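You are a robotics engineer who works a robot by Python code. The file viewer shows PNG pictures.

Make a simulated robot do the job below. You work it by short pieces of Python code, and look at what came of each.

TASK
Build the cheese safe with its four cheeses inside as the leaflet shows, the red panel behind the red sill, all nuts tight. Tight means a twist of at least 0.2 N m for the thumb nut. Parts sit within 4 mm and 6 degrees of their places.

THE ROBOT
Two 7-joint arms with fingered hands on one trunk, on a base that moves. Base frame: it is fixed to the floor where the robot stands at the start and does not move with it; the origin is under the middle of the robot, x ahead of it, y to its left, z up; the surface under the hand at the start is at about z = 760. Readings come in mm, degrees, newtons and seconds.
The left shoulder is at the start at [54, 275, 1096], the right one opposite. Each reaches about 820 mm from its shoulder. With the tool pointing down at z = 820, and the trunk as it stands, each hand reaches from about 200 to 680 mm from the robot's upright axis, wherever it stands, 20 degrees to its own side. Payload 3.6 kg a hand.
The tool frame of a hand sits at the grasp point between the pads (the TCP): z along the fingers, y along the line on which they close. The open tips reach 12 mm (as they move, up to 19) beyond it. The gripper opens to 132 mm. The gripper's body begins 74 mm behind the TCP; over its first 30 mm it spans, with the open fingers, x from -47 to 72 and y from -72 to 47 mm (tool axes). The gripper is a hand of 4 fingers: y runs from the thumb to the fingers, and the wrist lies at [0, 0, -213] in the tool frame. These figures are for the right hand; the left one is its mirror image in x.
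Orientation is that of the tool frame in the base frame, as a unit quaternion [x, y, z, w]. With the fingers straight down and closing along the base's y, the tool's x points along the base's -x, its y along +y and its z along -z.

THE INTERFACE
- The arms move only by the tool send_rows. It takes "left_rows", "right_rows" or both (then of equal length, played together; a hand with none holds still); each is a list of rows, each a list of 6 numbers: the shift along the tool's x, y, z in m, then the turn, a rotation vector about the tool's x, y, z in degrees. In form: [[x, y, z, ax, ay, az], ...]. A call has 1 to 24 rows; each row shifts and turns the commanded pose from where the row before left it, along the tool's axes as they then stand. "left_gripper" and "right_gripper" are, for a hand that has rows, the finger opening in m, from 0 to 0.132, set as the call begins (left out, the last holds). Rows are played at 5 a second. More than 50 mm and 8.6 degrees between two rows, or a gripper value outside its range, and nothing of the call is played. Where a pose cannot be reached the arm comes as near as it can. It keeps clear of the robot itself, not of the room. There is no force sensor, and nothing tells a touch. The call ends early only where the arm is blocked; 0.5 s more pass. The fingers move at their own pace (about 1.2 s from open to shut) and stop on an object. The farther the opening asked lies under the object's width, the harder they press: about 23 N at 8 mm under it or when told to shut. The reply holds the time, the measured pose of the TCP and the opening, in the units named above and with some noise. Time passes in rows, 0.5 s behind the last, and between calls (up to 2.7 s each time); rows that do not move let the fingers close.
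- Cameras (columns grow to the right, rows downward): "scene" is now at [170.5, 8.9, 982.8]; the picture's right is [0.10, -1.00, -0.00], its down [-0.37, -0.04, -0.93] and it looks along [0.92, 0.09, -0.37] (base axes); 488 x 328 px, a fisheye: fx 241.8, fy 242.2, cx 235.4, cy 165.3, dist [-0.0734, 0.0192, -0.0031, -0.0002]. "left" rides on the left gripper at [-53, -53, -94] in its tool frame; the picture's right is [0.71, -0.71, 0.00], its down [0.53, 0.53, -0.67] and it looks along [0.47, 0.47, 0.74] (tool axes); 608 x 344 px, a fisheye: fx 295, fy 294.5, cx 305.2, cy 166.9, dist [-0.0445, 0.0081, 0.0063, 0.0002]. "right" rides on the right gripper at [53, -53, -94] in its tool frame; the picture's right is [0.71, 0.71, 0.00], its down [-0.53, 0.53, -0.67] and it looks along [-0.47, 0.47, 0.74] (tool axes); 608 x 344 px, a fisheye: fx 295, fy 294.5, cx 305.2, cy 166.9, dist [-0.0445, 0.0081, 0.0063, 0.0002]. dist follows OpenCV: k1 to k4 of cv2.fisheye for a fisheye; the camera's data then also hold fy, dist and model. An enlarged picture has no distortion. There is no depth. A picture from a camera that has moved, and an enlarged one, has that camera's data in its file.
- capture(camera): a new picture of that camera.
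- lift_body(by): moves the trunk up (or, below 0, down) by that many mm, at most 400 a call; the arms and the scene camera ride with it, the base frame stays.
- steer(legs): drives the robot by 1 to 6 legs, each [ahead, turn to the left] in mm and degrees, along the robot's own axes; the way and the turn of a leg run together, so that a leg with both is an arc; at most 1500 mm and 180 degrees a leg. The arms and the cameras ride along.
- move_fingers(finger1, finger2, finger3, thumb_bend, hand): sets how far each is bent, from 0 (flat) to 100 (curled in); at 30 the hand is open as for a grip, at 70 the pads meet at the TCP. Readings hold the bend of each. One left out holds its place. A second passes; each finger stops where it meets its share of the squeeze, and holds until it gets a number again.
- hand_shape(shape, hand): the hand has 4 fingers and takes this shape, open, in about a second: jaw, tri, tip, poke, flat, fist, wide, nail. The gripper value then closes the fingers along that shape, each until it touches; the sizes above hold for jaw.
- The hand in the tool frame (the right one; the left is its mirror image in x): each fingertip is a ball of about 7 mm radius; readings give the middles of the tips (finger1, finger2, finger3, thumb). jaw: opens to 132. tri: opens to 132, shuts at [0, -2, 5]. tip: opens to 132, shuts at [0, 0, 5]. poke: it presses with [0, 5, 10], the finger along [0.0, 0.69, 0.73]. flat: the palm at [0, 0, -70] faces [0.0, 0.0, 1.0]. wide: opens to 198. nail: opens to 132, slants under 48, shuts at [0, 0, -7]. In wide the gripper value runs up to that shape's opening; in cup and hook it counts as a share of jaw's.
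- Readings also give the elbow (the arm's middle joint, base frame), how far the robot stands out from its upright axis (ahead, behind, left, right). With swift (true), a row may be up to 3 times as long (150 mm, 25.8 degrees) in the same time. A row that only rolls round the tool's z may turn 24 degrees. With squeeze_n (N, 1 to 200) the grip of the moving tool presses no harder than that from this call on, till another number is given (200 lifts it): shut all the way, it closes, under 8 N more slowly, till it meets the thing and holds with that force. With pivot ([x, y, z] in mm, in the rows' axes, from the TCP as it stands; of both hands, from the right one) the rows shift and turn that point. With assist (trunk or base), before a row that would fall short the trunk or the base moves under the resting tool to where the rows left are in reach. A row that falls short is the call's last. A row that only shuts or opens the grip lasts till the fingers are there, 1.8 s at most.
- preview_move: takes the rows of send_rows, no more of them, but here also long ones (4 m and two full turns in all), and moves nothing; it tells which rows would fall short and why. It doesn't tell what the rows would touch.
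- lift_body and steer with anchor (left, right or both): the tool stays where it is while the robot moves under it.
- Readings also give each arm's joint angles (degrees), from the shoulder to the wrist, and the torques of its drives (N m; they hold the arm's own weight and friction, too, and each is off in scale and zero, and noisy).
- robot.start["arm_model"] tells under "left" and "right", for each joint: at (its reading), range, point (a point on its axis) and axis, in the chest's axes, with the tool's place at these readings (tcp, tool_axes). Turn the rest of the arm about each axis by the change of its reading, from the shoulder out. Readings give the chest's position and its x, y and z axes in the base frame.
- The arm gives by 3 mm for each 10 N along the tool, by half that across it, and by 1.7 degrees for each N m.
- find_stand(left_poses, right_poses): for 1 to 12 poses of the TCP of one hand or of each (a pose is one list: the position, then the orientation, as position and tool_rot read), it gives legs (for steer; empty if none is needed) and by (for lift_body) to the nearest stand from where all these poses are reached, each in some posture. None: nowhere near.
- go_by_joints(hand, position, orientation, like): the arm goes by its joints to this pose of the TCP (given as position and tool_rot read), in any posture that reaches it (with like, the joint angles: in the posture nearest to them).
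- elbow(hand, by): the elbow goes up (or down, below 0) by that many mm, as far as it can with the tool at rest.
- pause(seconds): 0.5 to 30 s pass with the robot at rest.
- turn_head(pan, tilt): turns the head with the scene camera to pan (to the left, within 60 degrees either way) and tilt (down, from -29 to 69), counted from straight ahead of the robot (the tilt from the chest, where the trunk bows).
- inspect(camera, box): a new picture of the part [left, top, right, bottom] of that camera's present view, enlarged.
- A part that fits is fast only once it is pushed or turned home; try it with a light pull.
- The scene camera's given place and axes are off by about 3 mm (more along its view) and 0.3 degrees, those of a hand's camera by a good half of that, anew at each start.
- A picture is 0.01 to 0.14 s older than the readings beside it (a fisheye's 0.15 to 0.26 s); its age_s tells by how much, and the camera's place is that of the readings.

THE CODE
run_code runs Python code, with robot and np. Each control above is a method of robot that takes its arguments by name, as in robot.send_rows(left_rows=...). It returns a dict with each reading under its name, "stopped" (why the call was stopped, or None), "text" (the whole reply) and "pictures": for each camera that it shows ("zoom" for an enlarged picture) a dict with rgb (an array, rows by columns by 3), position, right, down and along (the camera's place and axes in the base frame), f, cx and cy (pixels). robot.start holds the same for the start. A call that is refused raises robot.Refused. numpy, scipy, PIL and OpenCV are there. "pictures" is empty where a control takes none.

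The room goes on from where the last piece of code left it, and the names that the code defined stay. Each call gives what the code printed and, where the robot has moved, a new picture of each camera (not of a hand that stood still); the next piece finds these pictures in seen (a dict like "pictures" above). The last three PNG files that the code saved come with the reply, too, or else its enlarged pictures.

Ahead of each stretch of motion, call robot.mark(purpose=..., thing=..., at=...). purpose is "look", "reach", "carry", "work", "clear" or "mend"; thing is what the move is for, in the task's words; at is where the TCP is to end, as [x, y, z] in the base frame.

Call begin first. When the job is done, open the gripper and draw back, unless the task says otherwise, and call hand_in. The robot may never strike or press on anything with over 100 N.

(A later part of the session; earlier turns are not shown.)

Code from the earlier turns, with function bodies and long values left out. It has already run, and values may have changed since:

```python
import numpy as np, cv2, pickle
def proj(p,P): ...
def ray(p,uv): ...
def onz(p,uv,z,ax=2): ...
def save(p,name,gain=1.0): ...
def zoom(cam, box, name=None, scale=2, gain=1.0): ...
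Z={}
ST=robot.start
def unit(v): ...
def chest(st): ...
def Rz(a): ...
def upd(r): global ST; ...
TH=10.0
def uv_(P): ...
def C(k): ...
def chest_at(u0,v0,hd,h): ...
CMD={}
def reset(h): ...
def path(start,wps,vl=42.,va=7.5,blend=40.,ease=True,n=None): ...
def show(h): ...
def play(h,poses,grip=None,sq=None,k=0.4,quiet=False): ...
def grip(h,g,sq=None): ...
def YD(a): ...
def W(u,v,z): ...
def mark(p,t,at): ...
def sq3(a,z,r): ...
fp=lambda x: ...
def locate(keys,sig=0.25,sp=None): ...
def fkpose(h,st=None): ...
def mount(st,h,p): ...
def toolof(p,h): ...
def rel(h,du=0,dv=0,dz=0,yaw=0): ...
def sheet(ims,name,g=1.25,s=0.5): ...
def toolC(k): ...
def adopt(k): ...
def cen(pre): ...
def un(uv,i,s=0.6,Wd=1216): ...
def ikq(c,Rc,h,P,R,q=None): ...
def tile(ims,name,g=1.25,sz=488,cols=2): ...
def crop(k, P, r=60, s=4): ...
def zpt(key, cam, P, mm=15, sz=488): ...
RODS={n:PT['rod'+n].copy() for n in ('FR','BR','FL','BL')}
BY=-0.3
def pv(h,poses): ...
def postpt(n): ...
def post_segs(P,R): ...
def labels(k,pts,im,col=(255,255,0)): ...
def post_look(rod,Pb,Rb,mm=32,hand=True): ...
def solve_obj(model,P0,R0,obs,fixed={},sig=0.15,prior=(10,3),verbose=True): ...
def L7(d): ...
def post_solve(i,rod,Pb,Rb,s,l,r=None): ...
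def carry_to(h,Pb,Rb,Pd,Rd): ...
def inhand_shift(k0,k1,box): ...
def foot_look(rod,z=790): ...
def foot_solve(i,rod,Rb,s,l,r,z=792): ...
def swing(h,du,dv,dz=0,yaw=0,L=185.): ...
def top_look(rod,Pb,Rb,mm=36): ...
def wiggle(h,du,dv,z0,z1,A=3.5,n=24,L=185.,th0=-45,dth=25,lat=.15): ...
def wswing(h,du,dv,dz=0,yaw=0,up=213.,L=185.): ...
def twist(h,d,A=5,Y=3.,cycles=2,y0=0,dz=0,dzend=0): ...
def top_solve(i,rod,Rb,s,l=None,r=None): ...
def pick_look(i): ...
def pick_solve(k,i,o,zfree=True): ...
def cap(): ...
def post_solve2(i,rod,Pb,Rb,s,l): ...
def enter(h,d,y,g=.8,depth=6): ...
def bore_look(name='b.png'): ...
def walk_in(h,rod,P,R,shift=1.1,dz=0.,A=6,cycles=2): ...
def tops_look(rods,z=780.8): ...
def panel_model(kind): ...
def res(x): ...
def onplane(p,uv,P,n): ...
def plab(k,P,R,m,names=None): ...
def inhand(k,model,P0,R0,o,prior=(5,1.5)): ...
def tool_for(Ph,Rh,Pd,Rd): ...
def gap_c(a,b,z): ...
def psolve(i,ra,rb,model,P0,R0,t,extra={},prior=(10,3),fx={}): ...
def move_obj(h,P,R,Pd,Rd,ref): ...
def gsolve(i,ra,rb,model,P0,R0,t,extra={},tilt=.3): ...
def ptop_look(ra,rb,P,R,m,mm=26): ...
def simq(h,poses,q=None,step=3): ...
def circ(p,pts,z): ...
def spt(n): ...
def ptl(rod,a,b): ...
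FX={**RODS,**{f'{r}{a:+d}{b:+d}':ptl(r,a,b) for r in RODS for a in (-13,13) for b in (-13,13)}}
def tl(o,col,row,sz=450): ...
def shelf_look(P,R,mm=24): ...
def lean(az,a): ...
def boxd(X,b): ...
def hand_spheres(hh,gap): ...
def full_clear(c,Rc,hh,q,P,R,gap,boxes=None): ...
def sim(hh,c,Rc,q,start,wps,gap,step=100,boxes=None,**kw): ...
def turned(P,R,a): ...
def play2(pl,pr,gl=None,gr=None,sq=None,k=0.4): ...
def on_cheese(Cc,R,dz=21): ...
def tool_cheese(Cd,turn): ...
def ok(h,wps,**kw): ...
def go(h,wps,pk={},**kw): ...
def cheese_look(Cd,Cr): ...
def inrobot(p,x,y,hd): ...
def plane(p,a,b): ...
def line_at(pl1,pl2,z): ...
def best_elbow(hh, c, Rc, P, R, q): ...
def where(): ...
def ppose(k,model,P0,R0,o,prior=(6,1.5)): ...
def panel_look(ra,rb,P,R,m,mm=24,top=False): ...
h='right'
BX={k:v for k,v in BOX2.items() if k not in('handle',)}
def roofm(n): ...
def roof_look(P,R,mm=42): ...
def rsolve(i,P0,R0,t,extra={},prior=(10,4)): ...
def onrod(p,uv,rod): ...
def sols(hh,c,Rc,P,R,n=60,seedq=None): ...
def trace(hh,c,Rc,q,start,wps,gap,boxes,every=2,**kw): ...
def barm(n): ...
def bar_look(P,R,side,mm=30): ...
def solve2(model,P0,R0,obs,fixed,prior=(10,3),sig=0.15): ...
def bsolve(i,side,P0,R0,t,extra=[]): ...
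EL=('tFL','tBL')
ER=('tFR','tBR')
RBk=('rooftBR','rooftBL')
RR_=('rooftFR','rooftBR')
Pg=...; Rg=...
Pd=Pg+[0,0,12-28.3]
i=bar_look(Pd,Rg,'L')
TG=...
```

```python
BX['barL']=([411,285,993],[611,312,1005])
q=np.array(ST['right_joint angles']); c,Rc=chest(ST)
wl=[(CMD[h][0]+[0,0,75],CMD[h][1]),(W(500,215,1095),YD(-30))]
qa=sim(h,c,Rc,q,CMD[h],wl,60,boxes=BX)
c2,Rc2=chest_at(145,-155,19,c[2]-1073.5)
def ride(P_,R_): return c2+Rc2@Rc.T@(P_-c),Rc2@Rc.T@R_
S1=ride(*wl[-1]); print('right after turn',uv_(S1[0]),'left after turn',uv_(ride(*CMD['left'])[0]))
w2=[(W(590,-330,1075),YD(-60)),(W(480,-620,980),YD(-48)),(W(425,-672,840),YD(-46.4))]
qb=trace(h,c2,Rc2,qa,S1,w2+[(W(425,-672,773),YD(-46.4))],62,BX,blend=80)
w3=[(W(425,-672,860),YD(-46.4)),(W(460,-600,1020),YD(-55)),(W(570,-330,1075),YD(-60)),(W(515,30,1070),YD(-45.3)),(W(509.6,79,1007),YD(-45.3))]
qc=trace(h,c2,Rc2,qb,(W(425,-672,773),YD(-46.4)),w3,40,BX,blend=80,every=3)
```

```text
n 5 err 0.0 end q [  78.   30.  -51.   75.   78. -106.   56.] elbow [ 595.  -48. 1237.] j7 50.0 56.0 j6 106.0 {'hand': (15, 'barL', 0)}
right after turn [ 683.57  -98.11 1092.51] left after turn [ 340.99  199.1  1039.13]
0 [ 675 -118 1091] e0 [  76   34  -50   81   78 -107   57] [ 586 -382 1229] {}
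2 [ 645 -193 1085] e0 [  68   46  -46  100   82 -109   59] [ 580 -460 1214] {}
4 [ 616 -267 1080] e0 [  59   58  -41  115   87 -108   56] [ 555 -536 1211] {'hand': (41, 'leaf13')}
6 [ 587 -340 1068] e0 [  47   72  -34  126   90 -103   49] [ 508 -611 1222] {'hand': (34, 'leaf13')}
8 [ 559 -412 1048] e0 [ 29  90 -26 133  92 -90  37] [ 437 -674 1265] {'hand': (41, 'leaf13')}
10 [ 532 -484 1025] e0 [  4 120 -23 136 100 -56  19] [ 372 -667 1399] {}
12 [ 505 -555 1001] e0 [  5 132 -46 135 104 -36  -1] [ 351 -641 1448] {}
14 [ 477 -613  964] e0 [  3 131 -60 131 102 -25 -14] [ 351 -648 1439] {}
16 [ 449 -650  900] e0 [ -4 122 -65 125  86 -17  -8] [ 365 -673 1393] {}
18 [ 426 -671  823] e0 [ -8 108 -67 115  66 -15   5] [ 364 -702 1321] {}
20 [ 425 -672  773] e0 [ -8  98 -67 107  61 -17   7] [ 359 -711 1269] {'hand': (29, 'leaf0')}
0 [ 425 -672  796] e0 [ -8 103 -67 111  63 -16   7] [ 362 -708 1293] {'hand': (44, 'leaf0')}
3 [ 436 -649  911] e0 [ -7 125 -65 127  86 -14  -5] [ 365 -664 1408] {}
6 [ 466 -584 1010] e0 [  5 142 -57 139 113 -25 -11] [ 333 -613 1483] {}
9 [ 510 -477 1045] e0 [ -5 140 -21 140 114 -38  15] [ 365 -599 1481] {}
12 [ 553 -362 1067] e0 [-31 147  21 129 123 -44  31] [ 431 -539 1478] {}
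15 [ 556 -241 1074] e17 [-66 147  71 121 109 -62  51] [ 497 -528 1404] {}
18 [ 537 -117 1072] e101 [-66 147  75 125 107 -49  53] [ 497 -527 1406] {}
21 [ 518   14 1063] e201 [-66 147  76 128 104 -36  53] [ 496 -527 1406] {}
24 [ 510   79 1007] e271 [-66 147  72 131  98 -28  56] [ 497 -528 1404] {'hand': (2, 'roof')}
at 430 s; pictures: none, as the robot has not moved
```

```python
wl=[(CMD[h][0]+[0,0,75],CMD[h][1]),(W(470,200,1090),YD(-25))]
qa=sim(h,c,Rc,q,CMD[h],wl,60,boxes=BX)
S1=ride(*wl[-1]); print('right after turn',uv_(S1[0]))
w2=[(W(500,-130,960),YD(-60)),(W(440,-280,850),YD(-55)),(W(440,-500,835),YD(-50)),(W(425,-665,830),YD(-46.4))]
qb=trace(h,c2,Rc2,qa,S1,w2+[(W(425,-672,773),YD(-46.4))],62,BX,blend=80)
w3=[(W(425,-665,830),YD(-46.4)),(W(410,-500,835),YD(-70)),(W(410,-280,850),YD(-80)),(W(470,-110,1000),YD(-50)),(W(505,0,1065),YD(-45.3)),(W(509.6,79,1060),YD(-45.3)),(W(509.6,79,1007),YD(-45.3))]
qc=trace(h,c2,Rc2,qb,(W(425,-672,773),YD(-46.4)),w3,40,BX,blend=60,every=2)
```

```text
n 6 err 0.0 end q [  77.   30.  -51.   82.   78. -107.   57.] elbow [ 595.  -49. 1228.] j7 50.0 57.0 j6 107.0 {'hand': (14, 'barL', 0)}
right after turn [ 651.03  -89.87 1087.65]
0 [ 635  -94 1074] e0 [  75   30  -52   87   78 -107   60] [ 583 -368 1215] {}
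2 [ 575 -110 1023] e0 [  67   32  -55  102   75 -105   69] [ 575 -392 1174] {}
4 [ 520 -133  973] e0 [  59   33  -59  114   70 -102   75] [ 562 -414 1138] {}
6 [ 482 -177  926] e0 [ 51  38 -64 124  63 -99  76] [ 544 -458 1110] {}
8 [ 457 -238  882] e0 [ 42  47 -69 132  54 -93  73] [ 517 -522 1098] {}
10 [ 443 -307  853] e0 [ 34  59 -72 137  47 -85  67] [ 484 -590 1115] {}
12 [ 440 -385  843] e0 [ 27  75 -73 140  44 -72  58] [ 447 -653 1168] {'hand': (44, 'leaf2')}
14 [ 439 -465  838] e0 [ 20  90 -74 138  43 -55  49] [ 411 -689 1235] {'hand': (42, 'leaf2')}
16 [ 436 -545  834] e0 [ 15 102 -78 132  44 -38  38] [ 385 -699 1290] {'hand': (44, 'leaf2')}
18 [ 428 -633  827] e0 [ 11 108 -83 121  52 -21  21] [ 370 -700 1320] {}
20 [ 425 -670  791] e0 [  9 102 -86 111  57 -15  13] [ 373 -704 1291] {'hand': (33, 'leaf0')}
21 [ 425 -672  773] e0 [  9  99 -86 107  56 -14  14] [ 375 -705 1273] {'hand': (29, 'leaf0')}
0 [ 425 -669  795] e0 [  9 103 -86 111  57 -15  13] [ 373 -703 1295] {'hand': (43, 'leaf0')}
2 [ 421 -621  831] e0 [ 10 108 -82 124  47 -22  33] [ 369 -700 1321] {}
4 [ 414 -536  834] e0 [ 12 101 -77 136  37 -40  60] [ 381 -701 1287] {}
6 [ 410 -455  838] e0 [ 16  88 -73 142  37 -59  75] [ 404 -691 1221] {}
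8 [ 410 -373  844] e0 [ 22  71 -71 144  39 -78  85] [ 437 -650 1141] {}
10 [ 413 -294  855] e0 [ 29  53 -70 140  43 -92  95] [ 469 -578 1081] {}
12 [ 428 -229  895] e0 [  40   42  -67  136   53 -100   92] [ 510 -504 1077] {}
14 [ 449 -169  948] e0 [  52   34  -63  129   64 -105   85] [ 543 -436 1103] {}
16 [ 470 -108  998] e0 [  62   26  -59  118   72 -107   75] [ 561 -373 1140] {}
18 [ 492  -40 1041] e0 [  72   18  -57  102   75 -108   67] [ 561 -310 1178] {}
20 [ 507   33 1063] e0 [  81    8  -57   81   75 -105   58] [ 541 -246 1212] {}
22 [ 510   79 1025] e0 [ 82  -1 -60  65  72 -99  52] [ 513 -208 1207] {'hand': (20, 'roof')}
23 [ 510   79 1007] e0 [ 81  -1 -61  65  70 -97  51] [ 511 -209 1198] {'hand': (2, 'roof')}
at 430 s; pictures: none, as the robot has not moved
```

```python
go(h,wl,blend=40)
mark('reach','dark bar',W(425,-672,773))
upd(robot.steer(legs=[[18,-41]])); reset('left'); reset('right'); where(); show('left'); show('right')
cap()
```

```text
right t=432 uv [ 469.8  199.  1091.9] d_uv [-0.2 -1.   1.9] d_rot [ 0.25  0.04 -0.06] gap 62.4 elbow [ 602.  -52. 1253.] q [  82.   33.  -59.   83.   85. -101.   59.] tq [12.53, 2.53, 3.44, 1.25, -0.12, -0.05, -0.03]
axis [ 138.2 -136.3] heading 18.9 chest z 1245.4
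left t=434 uv [ 331.7  216.9 1038.9] d_uv [0. 0. 0.] d_rot [0. 0. 0.] gap 56.9 elbow [ 157.  436. 1188.] q [ 46.  67. -38. 139. -94. 103.  60.] tq [10.01, 5.69, 4.92, 0.09, 0.16, -0.05, 0.2]
right t=434 uv [ 640.2  -73.  1092.9] d_uv [0. 0. 0.] d_rot [0. 0. 0.] gap 62.4 elbow [ 576. -351. 1252.] q [  82.   33.  -59.   83.   85. -101.   59.] tq [12.72, 2.47, 3.33, 1.82, -0.19, -0.02, 0.02]
at 434 s; pictures: scene, right, left
```

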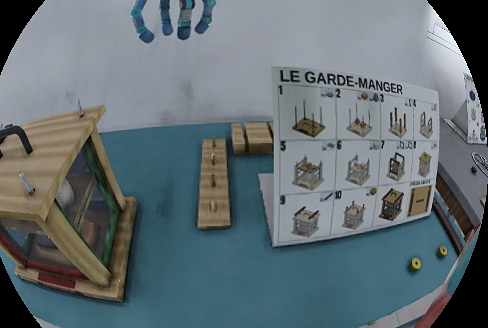

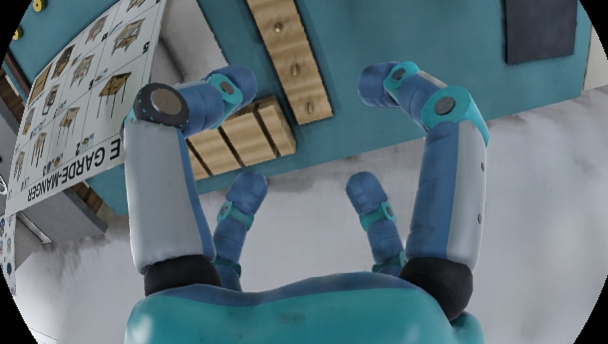

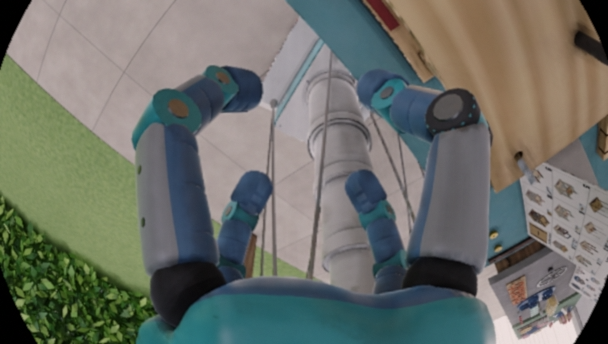

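```python
a=zoom('scene',[275,185,380,245],None,1); b=zoom('scene',[328,188,378,238],None,1); c_=zoom('scene',[375,175,437,232],None,1)
Z['s380']=zoom('scene',[400,232,456,288],None,1)
tile([a['rgb'],b['rgb'],c_['rgb'],Z['s380']['rgb']],'a.png',1.2,800,2)
for n,X in [('nut1',W(377,-486.5,775)),('nut2',W(373,-592,775))]: print(n,proj(C('s380'),X)*800/Z['s380']['rgb'].shape[0])
```

```text
nut1 [[324.6  102.46]]
nut2 [[458.5   91.53]]
at 434 s; pictures: a.png
```

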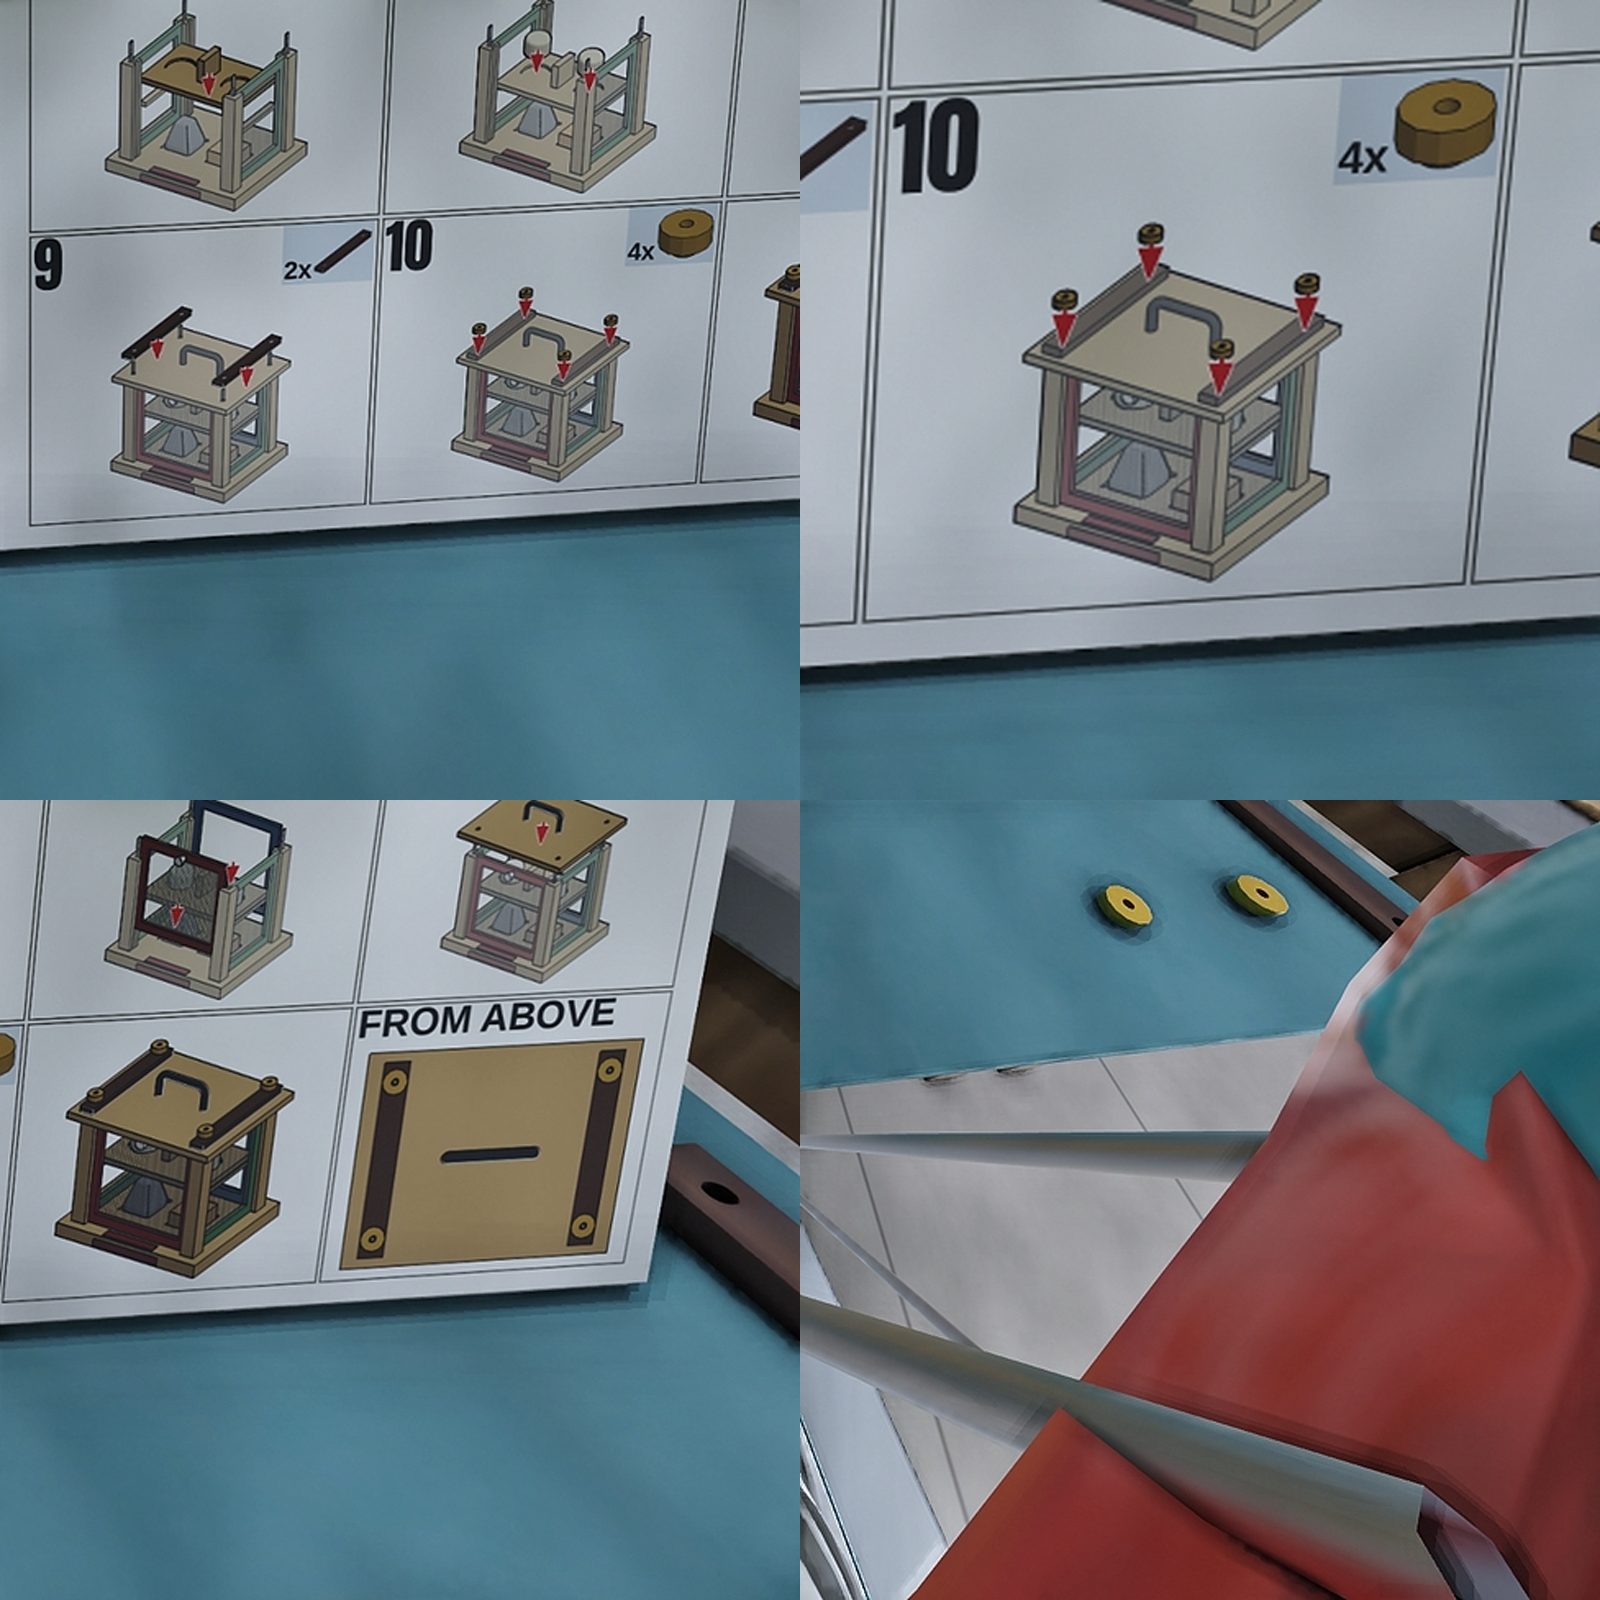

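```python
c,Rc=chest(ST); q=np.array(ST['right_joint angles'])
w2=[(W(500,-120,960),YD(-60)),(W(435,-270,850),YD(-55)),(W(432,-500,835),YD(-50)),(W(422,-668,830),YD(-46.4))]
qb=trace(h,c,Rc,q,CMD[h],w2+[(W(425,-672,773),YD(-46.4))],62,BX,blend=80,every=3)
go(h,w2,blend=80,vl=38)
cap()
```

```text
0 [ 624  -78 1078] e0 [  80   34  -59   87   85 -101   61] [ 576 -359 1243] {}
3 [ 539 -108  997] e0 [ 69  37 -64 109  78 -96  73] [ 569 -395 1190] {}
6 [ 478 -171  923] e0 [ 58  44 -72 125  67 -91  78] [ 549 -452 1146] {}
9 [ 443 -267  863] e0 [ 45  58 -79 136  52 -82  73] [ 507 -544 1136] {}
12 [ 434 -383  843] e0 [ 35  80 -83 140  44 -65  60] [ 446 -637 1198] {}
15 [ 431 -504  835] e0 [ 28 100 -89 135  44 -42  42] [ 387 -676 1282] {}
18 [ 424 -634  828] e0 [ 23 109 -96 118  62 -18  11] [ 358 -680 1323] {}
21 [ 425 -672  773] e0 [ 20 100 -99 104  71 -11  -1] [ 374 -682 1275] {'hand': (29, 'leaf0')}
right t=440 uv [ 422.4 -668.2  826.4] d_uv [ 0.4 -0.2 -3.6] d_rot [ 0.    0.   -0.32] gap 62.4 elbow [ 356. -683. 1323.] q [ 19. 109. -95. 113.  77. -13.  -7.] tq [1.29, 8.72, 0.44, 0.2, -0.27, -0.04, 0.03]
at 440 s; pictures: scene, right
```

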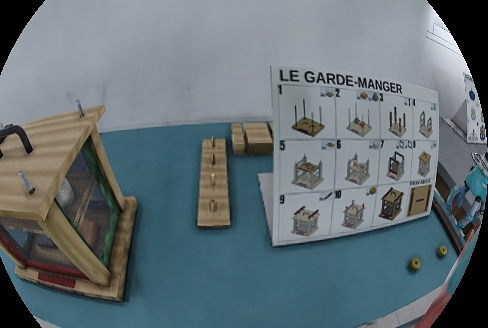

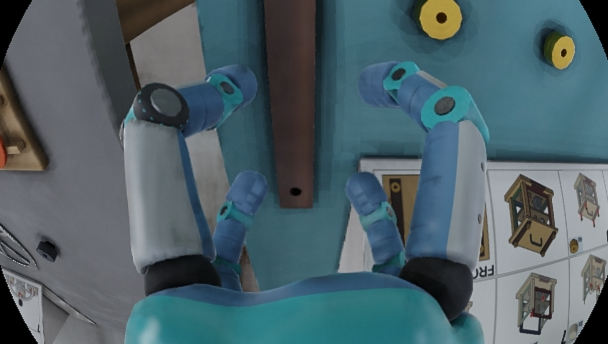

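```python
Z['r381']=zoom('right',[195,0,415,220],None,1.5)
zpt('r381a','right',W(373,-592,769),22,456); zpt('r381b','right',W(377,-486.5,769),22,456)
im=np.concatenate([Z['r381']['rgb'],np.concatenate([cv2.resize(Z['r381a']['rgb'],(456,456)),cv2.resize(Z['r381b']['rgb'],(456,456))],0)],1); save(im,'a.png',1.6)
print(uv_(toolC('r381')[0]),uv_(CMD[h][0]),Z['r381a']['rgb'].shape)
```

```text
[ 422.97 -667.69  825.62] [ 422.15 -668.08  828.56] (455, 455, 3)
at 440 s; pictures: a.png
```

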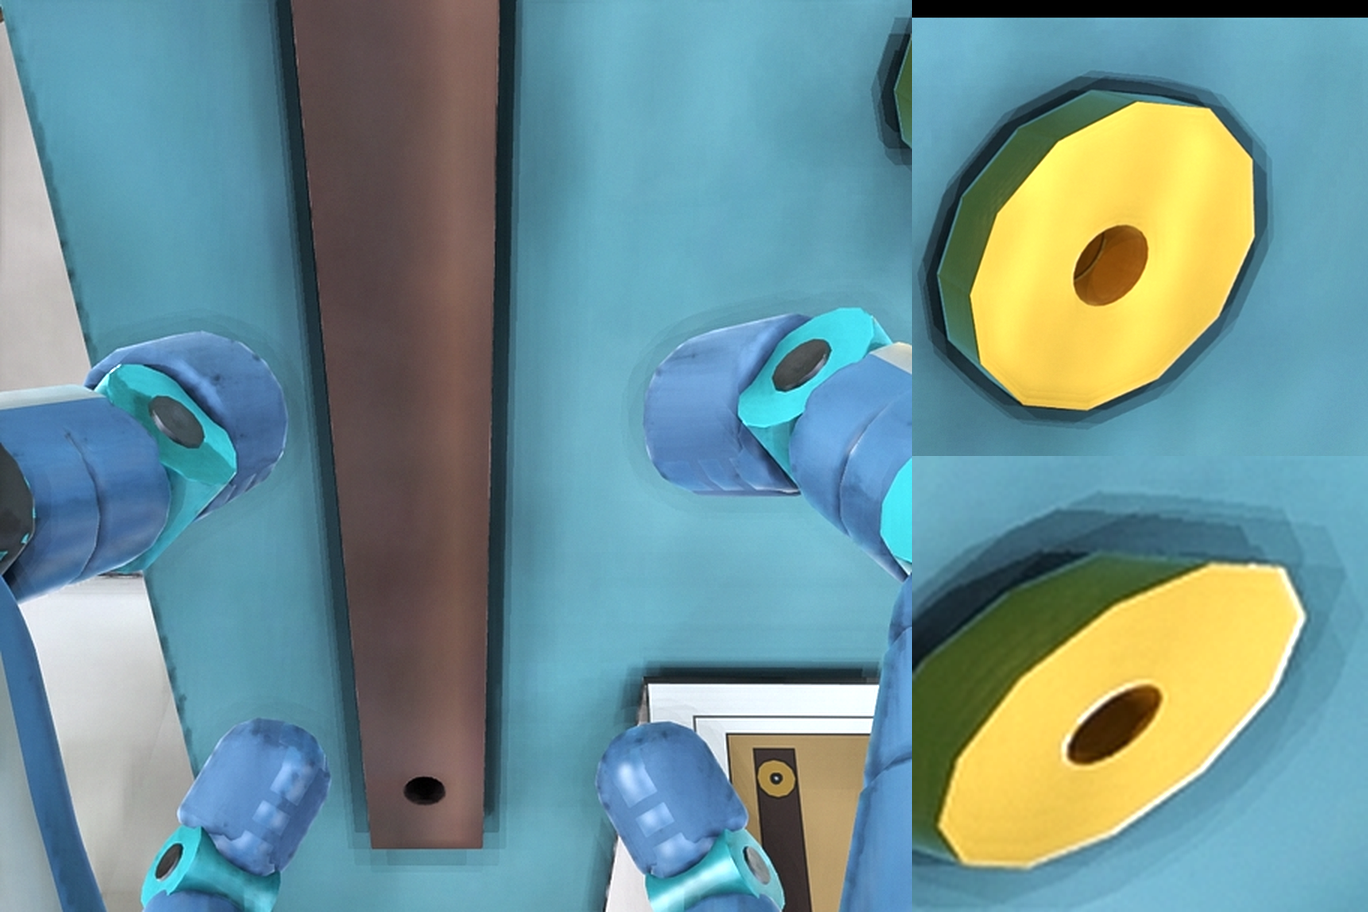

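```python
pr=C('r381')
for z in (766,768,770,772):
    L0,L1,R0_,R1=[uv_(onz(pr,uv,z)) for uv in [(290,0),(371,849),(500,0),(483,848)]]
    hole=uv_(onz(pr,(424,790),z)); d=unit((L1+R1)-(L0+R0_))
    print(z,'w',np.linalg.norm(np.cross(R0_-L0,d)).round(2),np.linalg.norm(np.cross(R1-L1,d)).round(2),'yaw',np.degrees(np.arctan2(d[1],d[0])).round(2),'centre',(hole-80*d).round(1))
print('hand yaw',uv_(toolC('r381')[1]@unit(np.array([-1,1,0.]))))
pn=C('r381a'); V=[(1137,102),(1210,108),(1253,159),(1254,238),(1217,316),(1157,377),(1088,410),(1023,404),(980,361),(970,290),(998,211),(1057,142)]
for z in (770,772,774):
    X=np.array([uv_(onz(pn,(x-912,y),z)) for x,y in V]); m=X.mean(0); print(z,m,'R',np.linalg.norm(X-m,axis=1).mean().round(2),np.degrees(np.arctan2(*(X-m)[:,1::-1].T)).round()[:4],'hole',np.linalg.norm(onz(pn,(1135-912,226),z)-onz(pn,(1087-912,304),z)))
T_=onz(pn,(970-912,290),772); d=ray(pn,(938-912,275)); o=pn['position']; s=(T_[:2]-o[:2])@d[:2]/(d[:2]@d[:2]); print('knurl height',(T_-(o+s*d)))
print('nut b',uv_(onz(C('r381b'),(1114-912,723-456),772)))
```

```text
766 w 26.53 26.45 yaw -1.53 centre [ 429.7 -677.   766. ]
768 w 26.18 26.11 yaw -1.53 centre [ 427.6 -676.9  768. ]
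770 w 25.84 25.77 yaw -1.53 centre [ 425.5 -676.7  770. ]
772 w 25.49 25.42 yaw -1.53 centre [ 423.4 -676.6  772. ]
hand yaw [ 1.   -0.03 -0.  ]
770 [ 375.79 -594.31  770.  ] R 13.14 [-171.  159.  128.   98.] hole 6.915683901990296
772 [ 375.41 -595.28  772.  ] R 12.96 [-171.  159.  128.   98.] hole 6.823385104005034
774 [ 375.02 -596.25  774.  ] R 12.79 [-171.  159.  128.   98.] hole 6.731086306019715
knurl height [-0.35  0.11  8.73]
nut b [ 379.42 -490.16  772.  ]
at 440 s; pictures: none, as the robot has not moved
```

```python
T1=rel(h,du=3.3,dv=-9.0,dz=-28); T2=rel(h,du=3.3,dv=-9.0,dz=-50.5)
go(h,[T1,T2],vl=14,blend=10,k=0)
cap()
Z['r382']=zoom('right',[175,20,435,280],None,1.5); save(Z['r382'],'a.png',1.7)
print(uv_(toolC('r382')[0]))
```

```text
right t=441 uv [ 426.9 -674.5  776.6] d_uv [ 1.4  2.6 -1.5] d_rot [ 0.    0.   -0.19] gap 62.4 elbow [ 373. -682. 1275.] q [  21.  100. -100.  104.   74.  -10.   -3.] tq [2.13, 9.36, 0.12, 0.14, -0.15, -0.18, -0.04]
[ 426.77 -675.47  776.61]
at 441 s; pictures: scene, right, a.png
```

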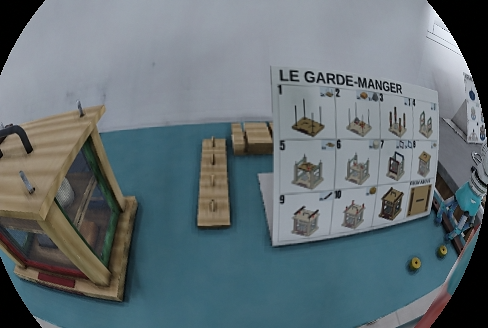

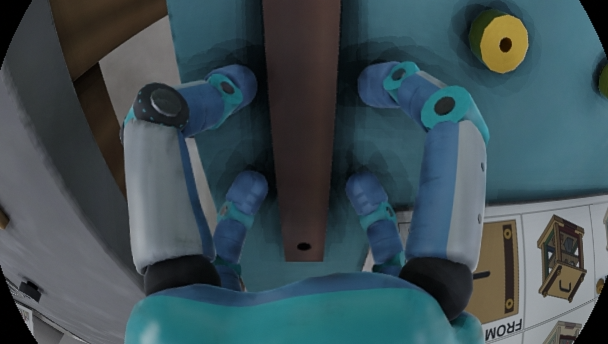

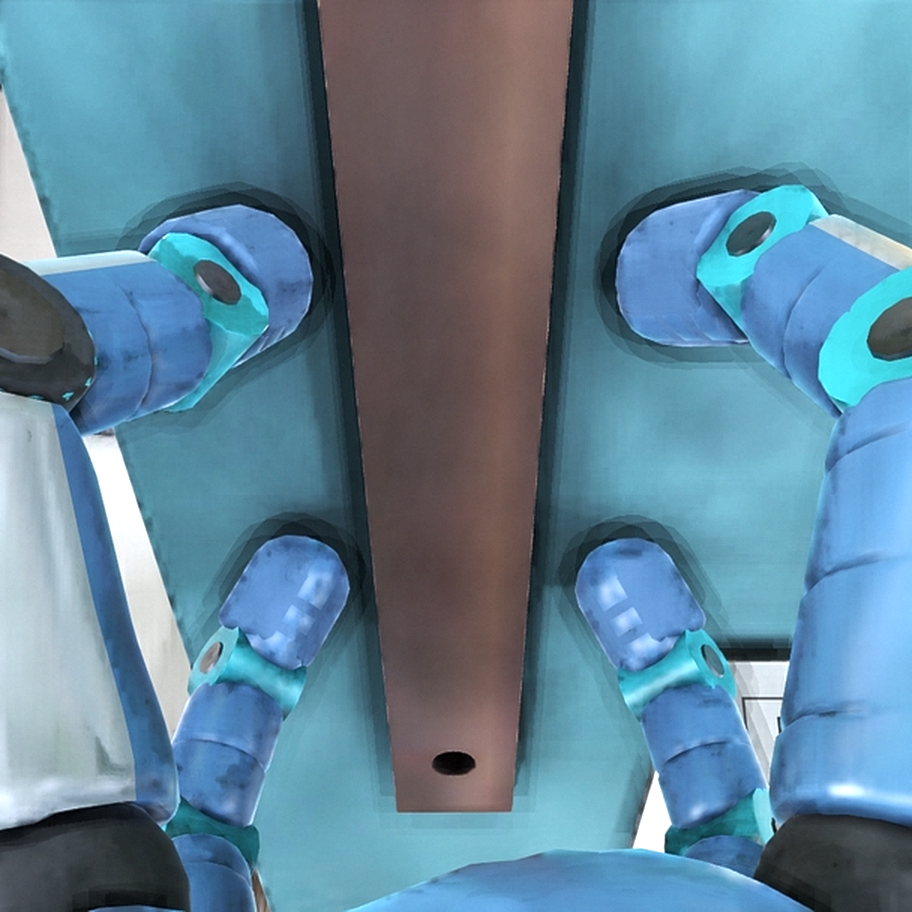

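```python
play(h,[rel(h,dv=-1.5,dz=-1.2,du=-0.5)],k=0)
grip(h,0,20)
cap()
Z['r383']=zoom('right',[175,20,435,280],None,1.5); save(Z['r383'],'a.png',1.7)
```

```text
right t=442 uv [ 425.5 -676.2  775.3] d_uv [ 0.6  2.4 -1.6] d_rot [ 0.    0.   -0.19] gap 62.4 elbow [ 373. -682. 1275.] q [  21.  100. -100.  103.   75.  -10.   -4.] tq [2.41, 8.67, 0.09, -0.07, -0.15, -0.06, -0.03]
right t=444 uv [ 426.  -676.   774.8] d_uv [ 1.   2.5 -2.1] d_rot [ 0.    0.   -0.19] gap 41.5 elbow [ 376. -682. 1273.] q [  21.  100. -100.  103.   75.  -10.   -4.] tq [1.89, 8.86, 0.25, -0.06, -0.25, -0.02, 0.02]
  tips [[25.3, -0.5, 5.0], [0.3, 26.3, 5.4], [-24.9, -0.1, 4.8], [-0.2, -26.0, 4.7]] bend [59.0, 59.0, 59.0, 57.0]
at 443 s; pictures: scene, right, a.png
```

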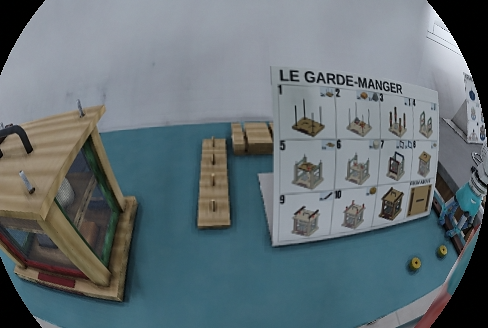

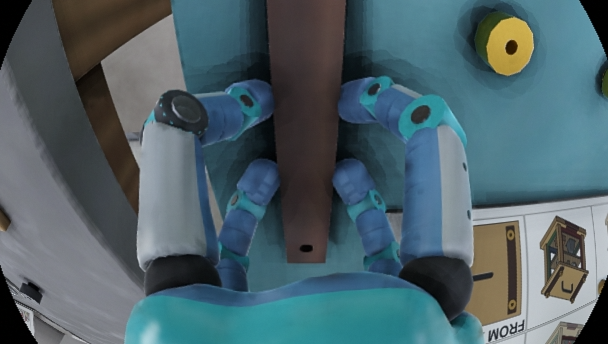

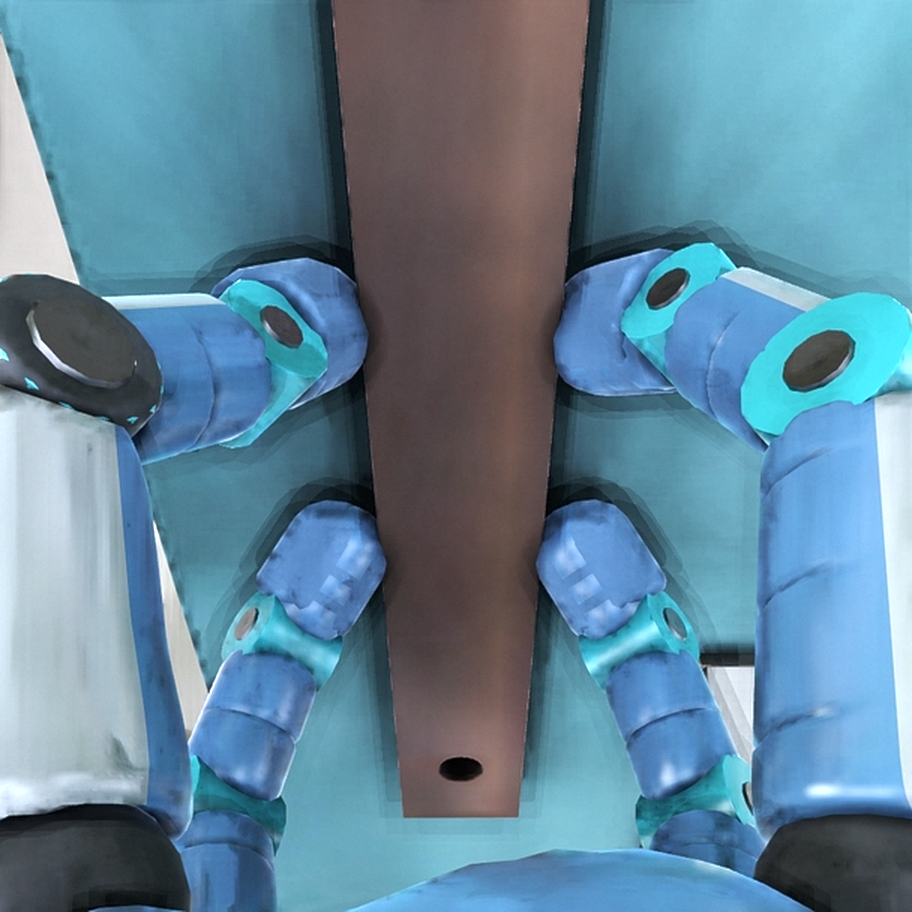

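```python
w3=[(W(424,-672,835),YD(-50)),(W(420,-600,845),YD(-85)),(W(418,-450,845),YD(-92)),(W(420,-270,855),YD(-88)),(W(470,-110,1000),YD(-55)),(W(505,0,1062),YD(-45.3)),(W(509.6,79,1056),YD(-45.3))]
c,Rc=chest(ST); q=np.array(ST['right_joint angles'])
trace(h,c,Rc,q,CMD[h],w3,40,BX,blend=50,every=3,vl=34)
m=[]
for P_,R_ in path(CMD[h],w3,blend=50,vl=34):
    d=R_@unit(np.array([-1,1,0.])); X=np.array([uv_(P_+s*d-[0,0,10]) for s in np.linspace(-95,95,9)])
    m.append(min((boxd(X,b).min()-15,k) for k,b in BX.items()))
print([(round(a),b) for a,b in m if a<40]); print(ok(h,w3,blend=50))
mark('carry','dark bar',W(509.6,79,1007))
play(h,[rel(h,dz=2),rel(h,dz=8),rel(h,dz=20)],grip=0,sq=20,k=0)
print(ST['right_fingertips'])
```

```text
0 [ 425 -676  795] e0 [  23  104 -101  107   78  -11   -7] [ 367 -682 1296] {}
3 [ 423 -647  838] e0 [ 25 111 -98 118  69 -17  18] [ 352 -679 1333] {}
6 [ 420 -584  844] e0 [ 27 110 -96 128  50 -26  63] [ 357 -679 1328] {}
9 [ 419 -495  845] e0 [ 31 101 -92 138  41 -43  86] [ 387 -675 1286] {}
12 [ 419 -393  848] e0 [ 36  83 -87 143  42 -64 100] [ 441 -643 1211] {}
15 [ 421 -293  856] e0 [ 44  62 -84 140  48 -80 109] [ 497 -563 1144] {}
18 [ 438 -213  907] e0 [ 57  49 -79 136  62 -87 103] [ 543 -481 1152] {}
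21 [ 461 -140  973] e0 [ 70  40 -73 126  76 -91  89] [ 569 -408 1194] {}
24 [ 486  -60 1028] e0 [ 80  30 -69 109  85 -93  73] [ 571 -336 1230] {}
27 [ 507   31 1059] e0 [ 88  16 -68  85  87 -95  59] [ 548 -254 1255] {}
29 [ 510   79 1056] e0 [ 91   8 -69  70  87 -93  54] [ 524 -210 1257] {'hand': (36, 'rhandle')}
[(29, 'leaf0'), (29, 'leaf2'), (30, 'leaf2'), (28, 'leaf2'), (22, 'leaf2'), (18, 'leaf2'), (17, 'leaf2'), (18, 'leaf2'), (20, 'leaf2'), (22, 'leaf2'), (24, 'leaf2'), (24, 'leaf2'), (24, 'leaf2'), (24, 'leaf2'), (24, 'leaf2'), (26, 'leaf3'), (24, 'leaf3'), (23, 'leaf4'), (24, 'leaf5'), (25, 'leaf6'), (29, 'leaf7'), (38, 'rodFR'), (14, 'rodFR'), (11, 'rodFR')]
True
right t=444 uv [ 424.5 -677.4  794.7] d_uv [-0.4  1.2 -2.2] d_rot [ 0.    0.   -0.19] gap 39.3 elbow [ 370. -685. 1291.] q [  22.  103. -101.  106.   78.  -11.   -8.] tq [2.24, 9.06, 0.23, 0.23, -0.13, 0.03, -0.03]
[[23.6, -0.2, 4.1], [-0.4, 24.3, 3.8], [-23.0, -0.3, 3.7], [-0.6, -23.5, 3.7]]
at 445 s; pictures: scene, right
```

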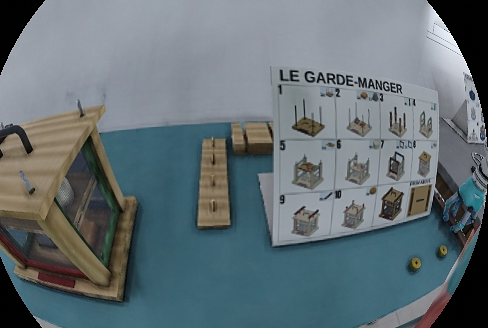

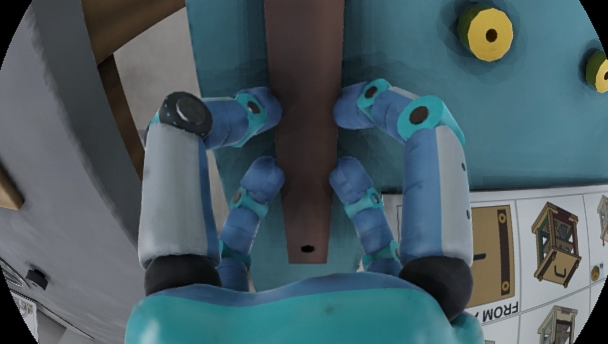

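```python
w3=[(W(424,-674,838),YD(-55)),(W(418,-605,848),YD(-92)),(W(418,-450,845),YD(-98)),(W(418,-270,855),YD(-92)),(W(468,-110,1000),YD(-55)),(W(505,0,1066),YD(-45.3)),(W(509.6,79,1056),YD(-45.3))]
upd(robot.turn_head(pan=36,tilt=26))
go(h,w3,blend=50,vl=36)
cap()
P0=W(509.6,79,1053); R0=Rz(TH+BY)
i=bar_look(P0,R0,'R')
```

```text
right t=454 uv [ 509.5   80.9 1056.3] d_uv [-0.1  1.9  0.3] d_rot [ 0.15  0.05 -0.08] gap 38.5 elbow [ 524. -207. 1253.] q [ 91.   7. -68.  70.  85. -94.  54.] tq [12.13, 2.66, 3.22, 1.49, -0.16, -0.06, -0.02]
pictures 360
at 454 s; pictures: scene, right, a.png
```

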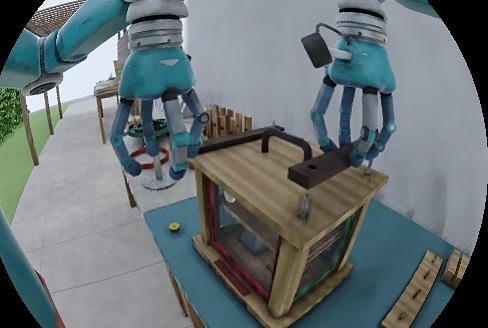

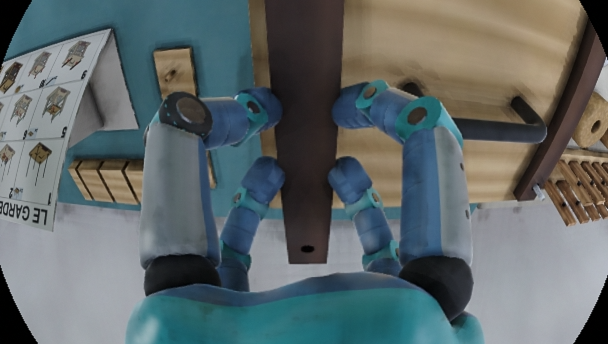

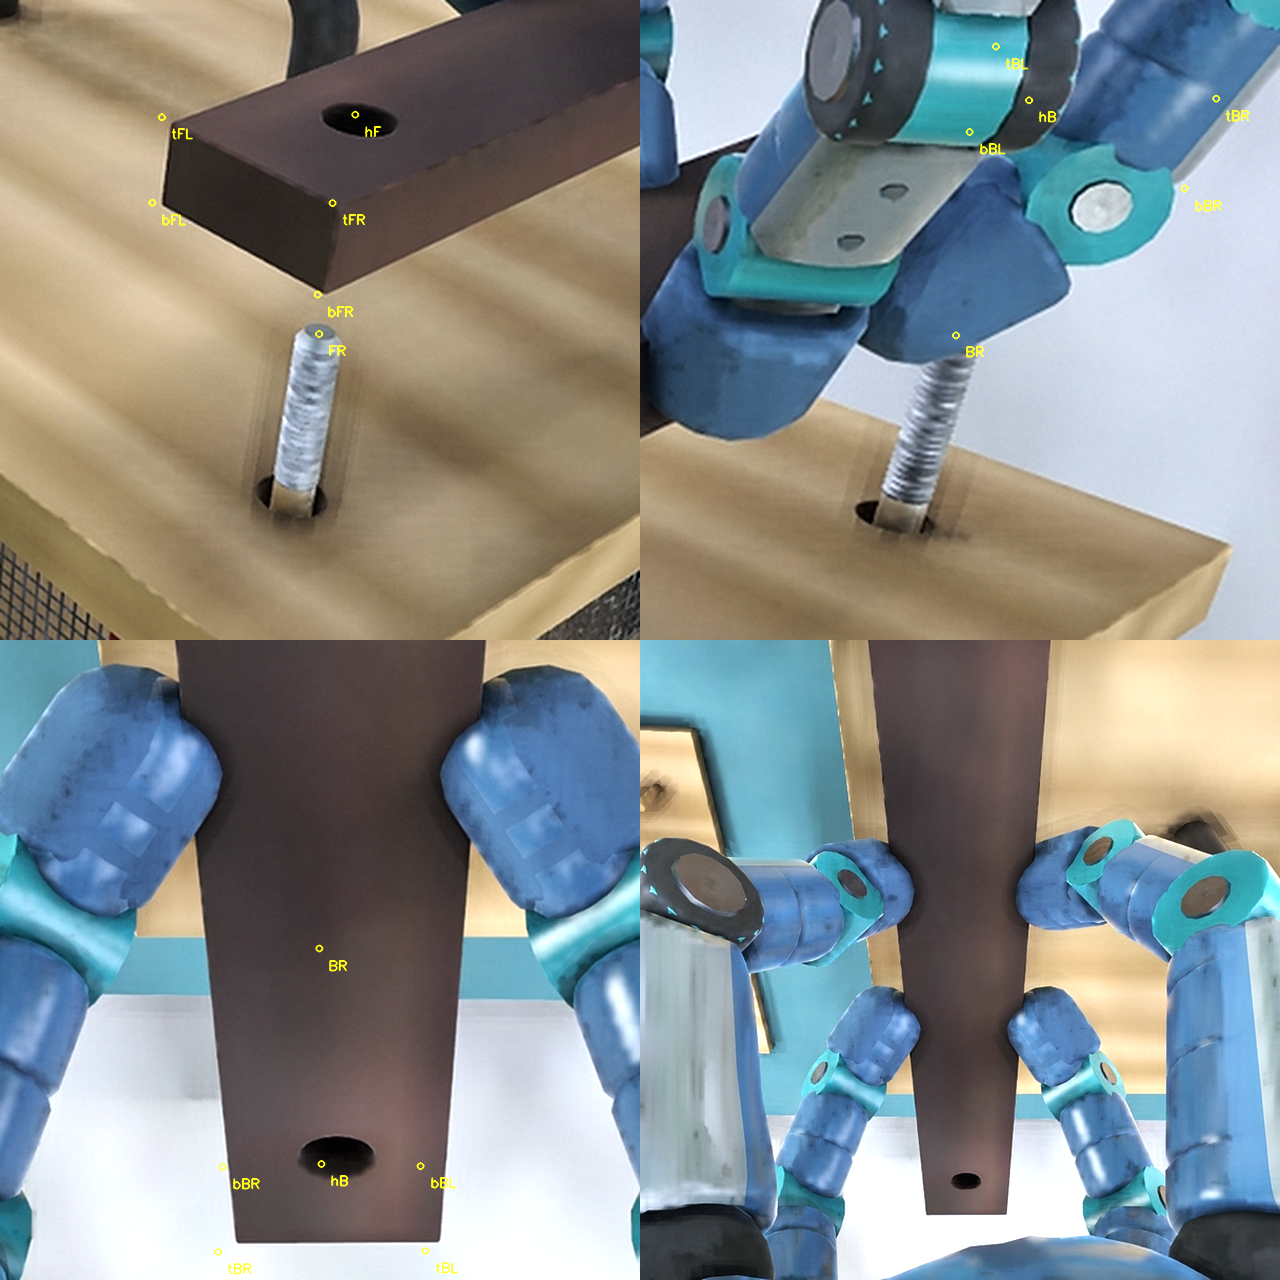

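```python
P,R,Pg,Rg=bsolve(360,'R',P0,R0,[
[('hF',(360,121)),('tFR',(338,204)),('bFR',(325,294)),('bFL',(162,205)),('tFL',(171,123)),('FR',(319,331)),('roofhFR',(291,497))],
[('roofhBR',(895,516)),('rooftBR',(1231,546))],
[('hB',(337,1157)),('tBR',(236,1242)),('tBL',(440,1241)),(RBk,(160,937)),(RBk,(500,937))],
[(ER,(868,641)),(EL,(1050,641)),(RR_,(828,641)),(RR_,(872,980)),(RBk,(1130,1094))]])
Pt_=toolC('r360c')[0]; print(uv_(Pt_),uv_(P))
k=zpt('l360a','left',RODS['FR']+[0,0,6],36,640)
save(labels(k,{**{n:P+R@barm(n) for n in ['hF','tFL','tFR','bFL','bFR']},'FR':RODS['FR'],'roofh':FX['roofhFR']},Z[k]['rgb'].copy()),'a.png',1.6)
```

```text
sd [0.37 0.23 0.27 0.31 0.1  0.1 ] off: [('s360b', 'roofhBR', np.float64(0.61))]
 hole F underside to rod tip [ 2.5  1.  18.2]
 hole B underside to rod tip [ 2.6  2.7 17.3]
 centre [ 2.53  1.87 17.78] rot [-0.26  0.3   0.54]
[ 508.86   81.78 1055.61] [ 512.22   80.87 1050.64]
at 454 s; pictures: a.png
```

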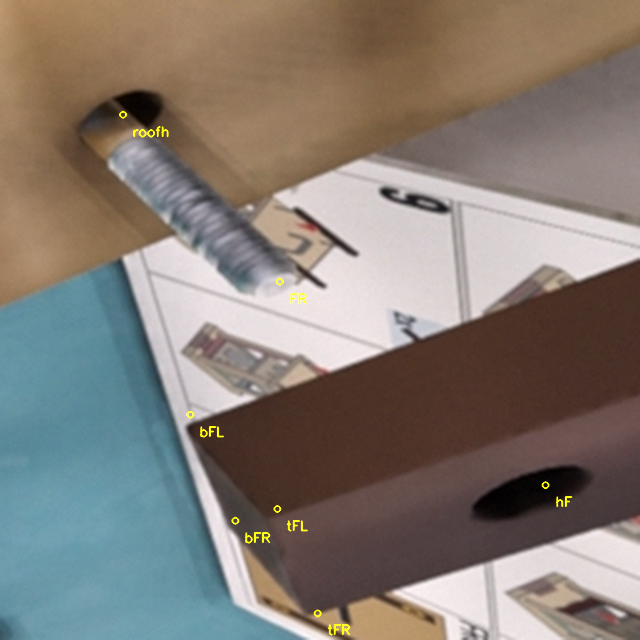

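```python
P,R,Pg,Rg=bsolve(360,'R',P0,R0,[
[('hF',(360,121)),('tFR',(338,204)),('bFR',(325,294)),('bFL',(162,205)),('tFL',(171,123)),('FR',(319,331)),('roofhFR',(291,497))],
[('roofhBR',(895,516)),('rooftBR',(1231,546))],
[('hB',(337,1157)),('tBR',(236,1242)),('tBL',(440,1241)),(RBk,(160,937)),(RBk,(500,937))],
[(ER,(868,641)),(EL,(1050,641)),(RR_,(828,641)),(RR_,(872,980)),(RBk,(1130,1094))]],
extra=[('l360a','hF',(532,492)),('l360a','bFL',(187,426)),('l360a','tFL',(270,516)),('l360a','tFR',(305,615)),('l360a','FR',(276,285)),('l360a','roofhFR',(121,116))])
Pt_=toolC('r360c')[0]
Pd=Pg+[0,0,12+3.5]
T=move_obj(h,P,R,Pd,Rg,Pt_); print(uv_(T[0]),uv_(T[0]-CMD[h][0]))
go(h,[T],vl=7,k=0)
cap(); i=bar_look(Pd,Rg,'R')
k=zpt(f'l{i}a','left',RODS['FR']+[0,0,-2],32,640)
save(labels(k,{**{n:Pd+Rg@barm(n) for n in ['hF','tFL','tFR','bFL','bFR']},'FR':RODS['FR'],'roofh':FX['roofhFR']},Z[k]['rgb'].copy()),'b.png',1.6)
```

```text
sd [0.16 0.16 0.16 0.28 0.09 0.08] off: [('l360a', 'bFL', np.float64(0.51)), ('s360b', 'roofhBR', np.float64(0.61))]
 hole F underside to rod tip [ 2.   0.8 18.4]
 hole B underside to rod tip [ 2.2  2.8 17.6]
 centre [ 2.1   1.78 17.99] rot [0.11 0.3  0.62]
[ 507.37   78.02 1041.61] [ -2.18  -1.72 -14.51]
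right t=455 uv [ 507.3   78.1 1040. ] d_uv [-0.1  0.1 -1.6] d_rot [-0.17 -0.12  0.06] gap 38.5 elbow [ 522. -210. 1246.] q [ 90.   7. -70.  71.  85. -92.  56.] tq [11.61, 1.95, 2.99, 1.84, -0.26, 0.06, 0.02]
pictures 361
at 455 s; pictures: scene, right, a.png, b.png
```

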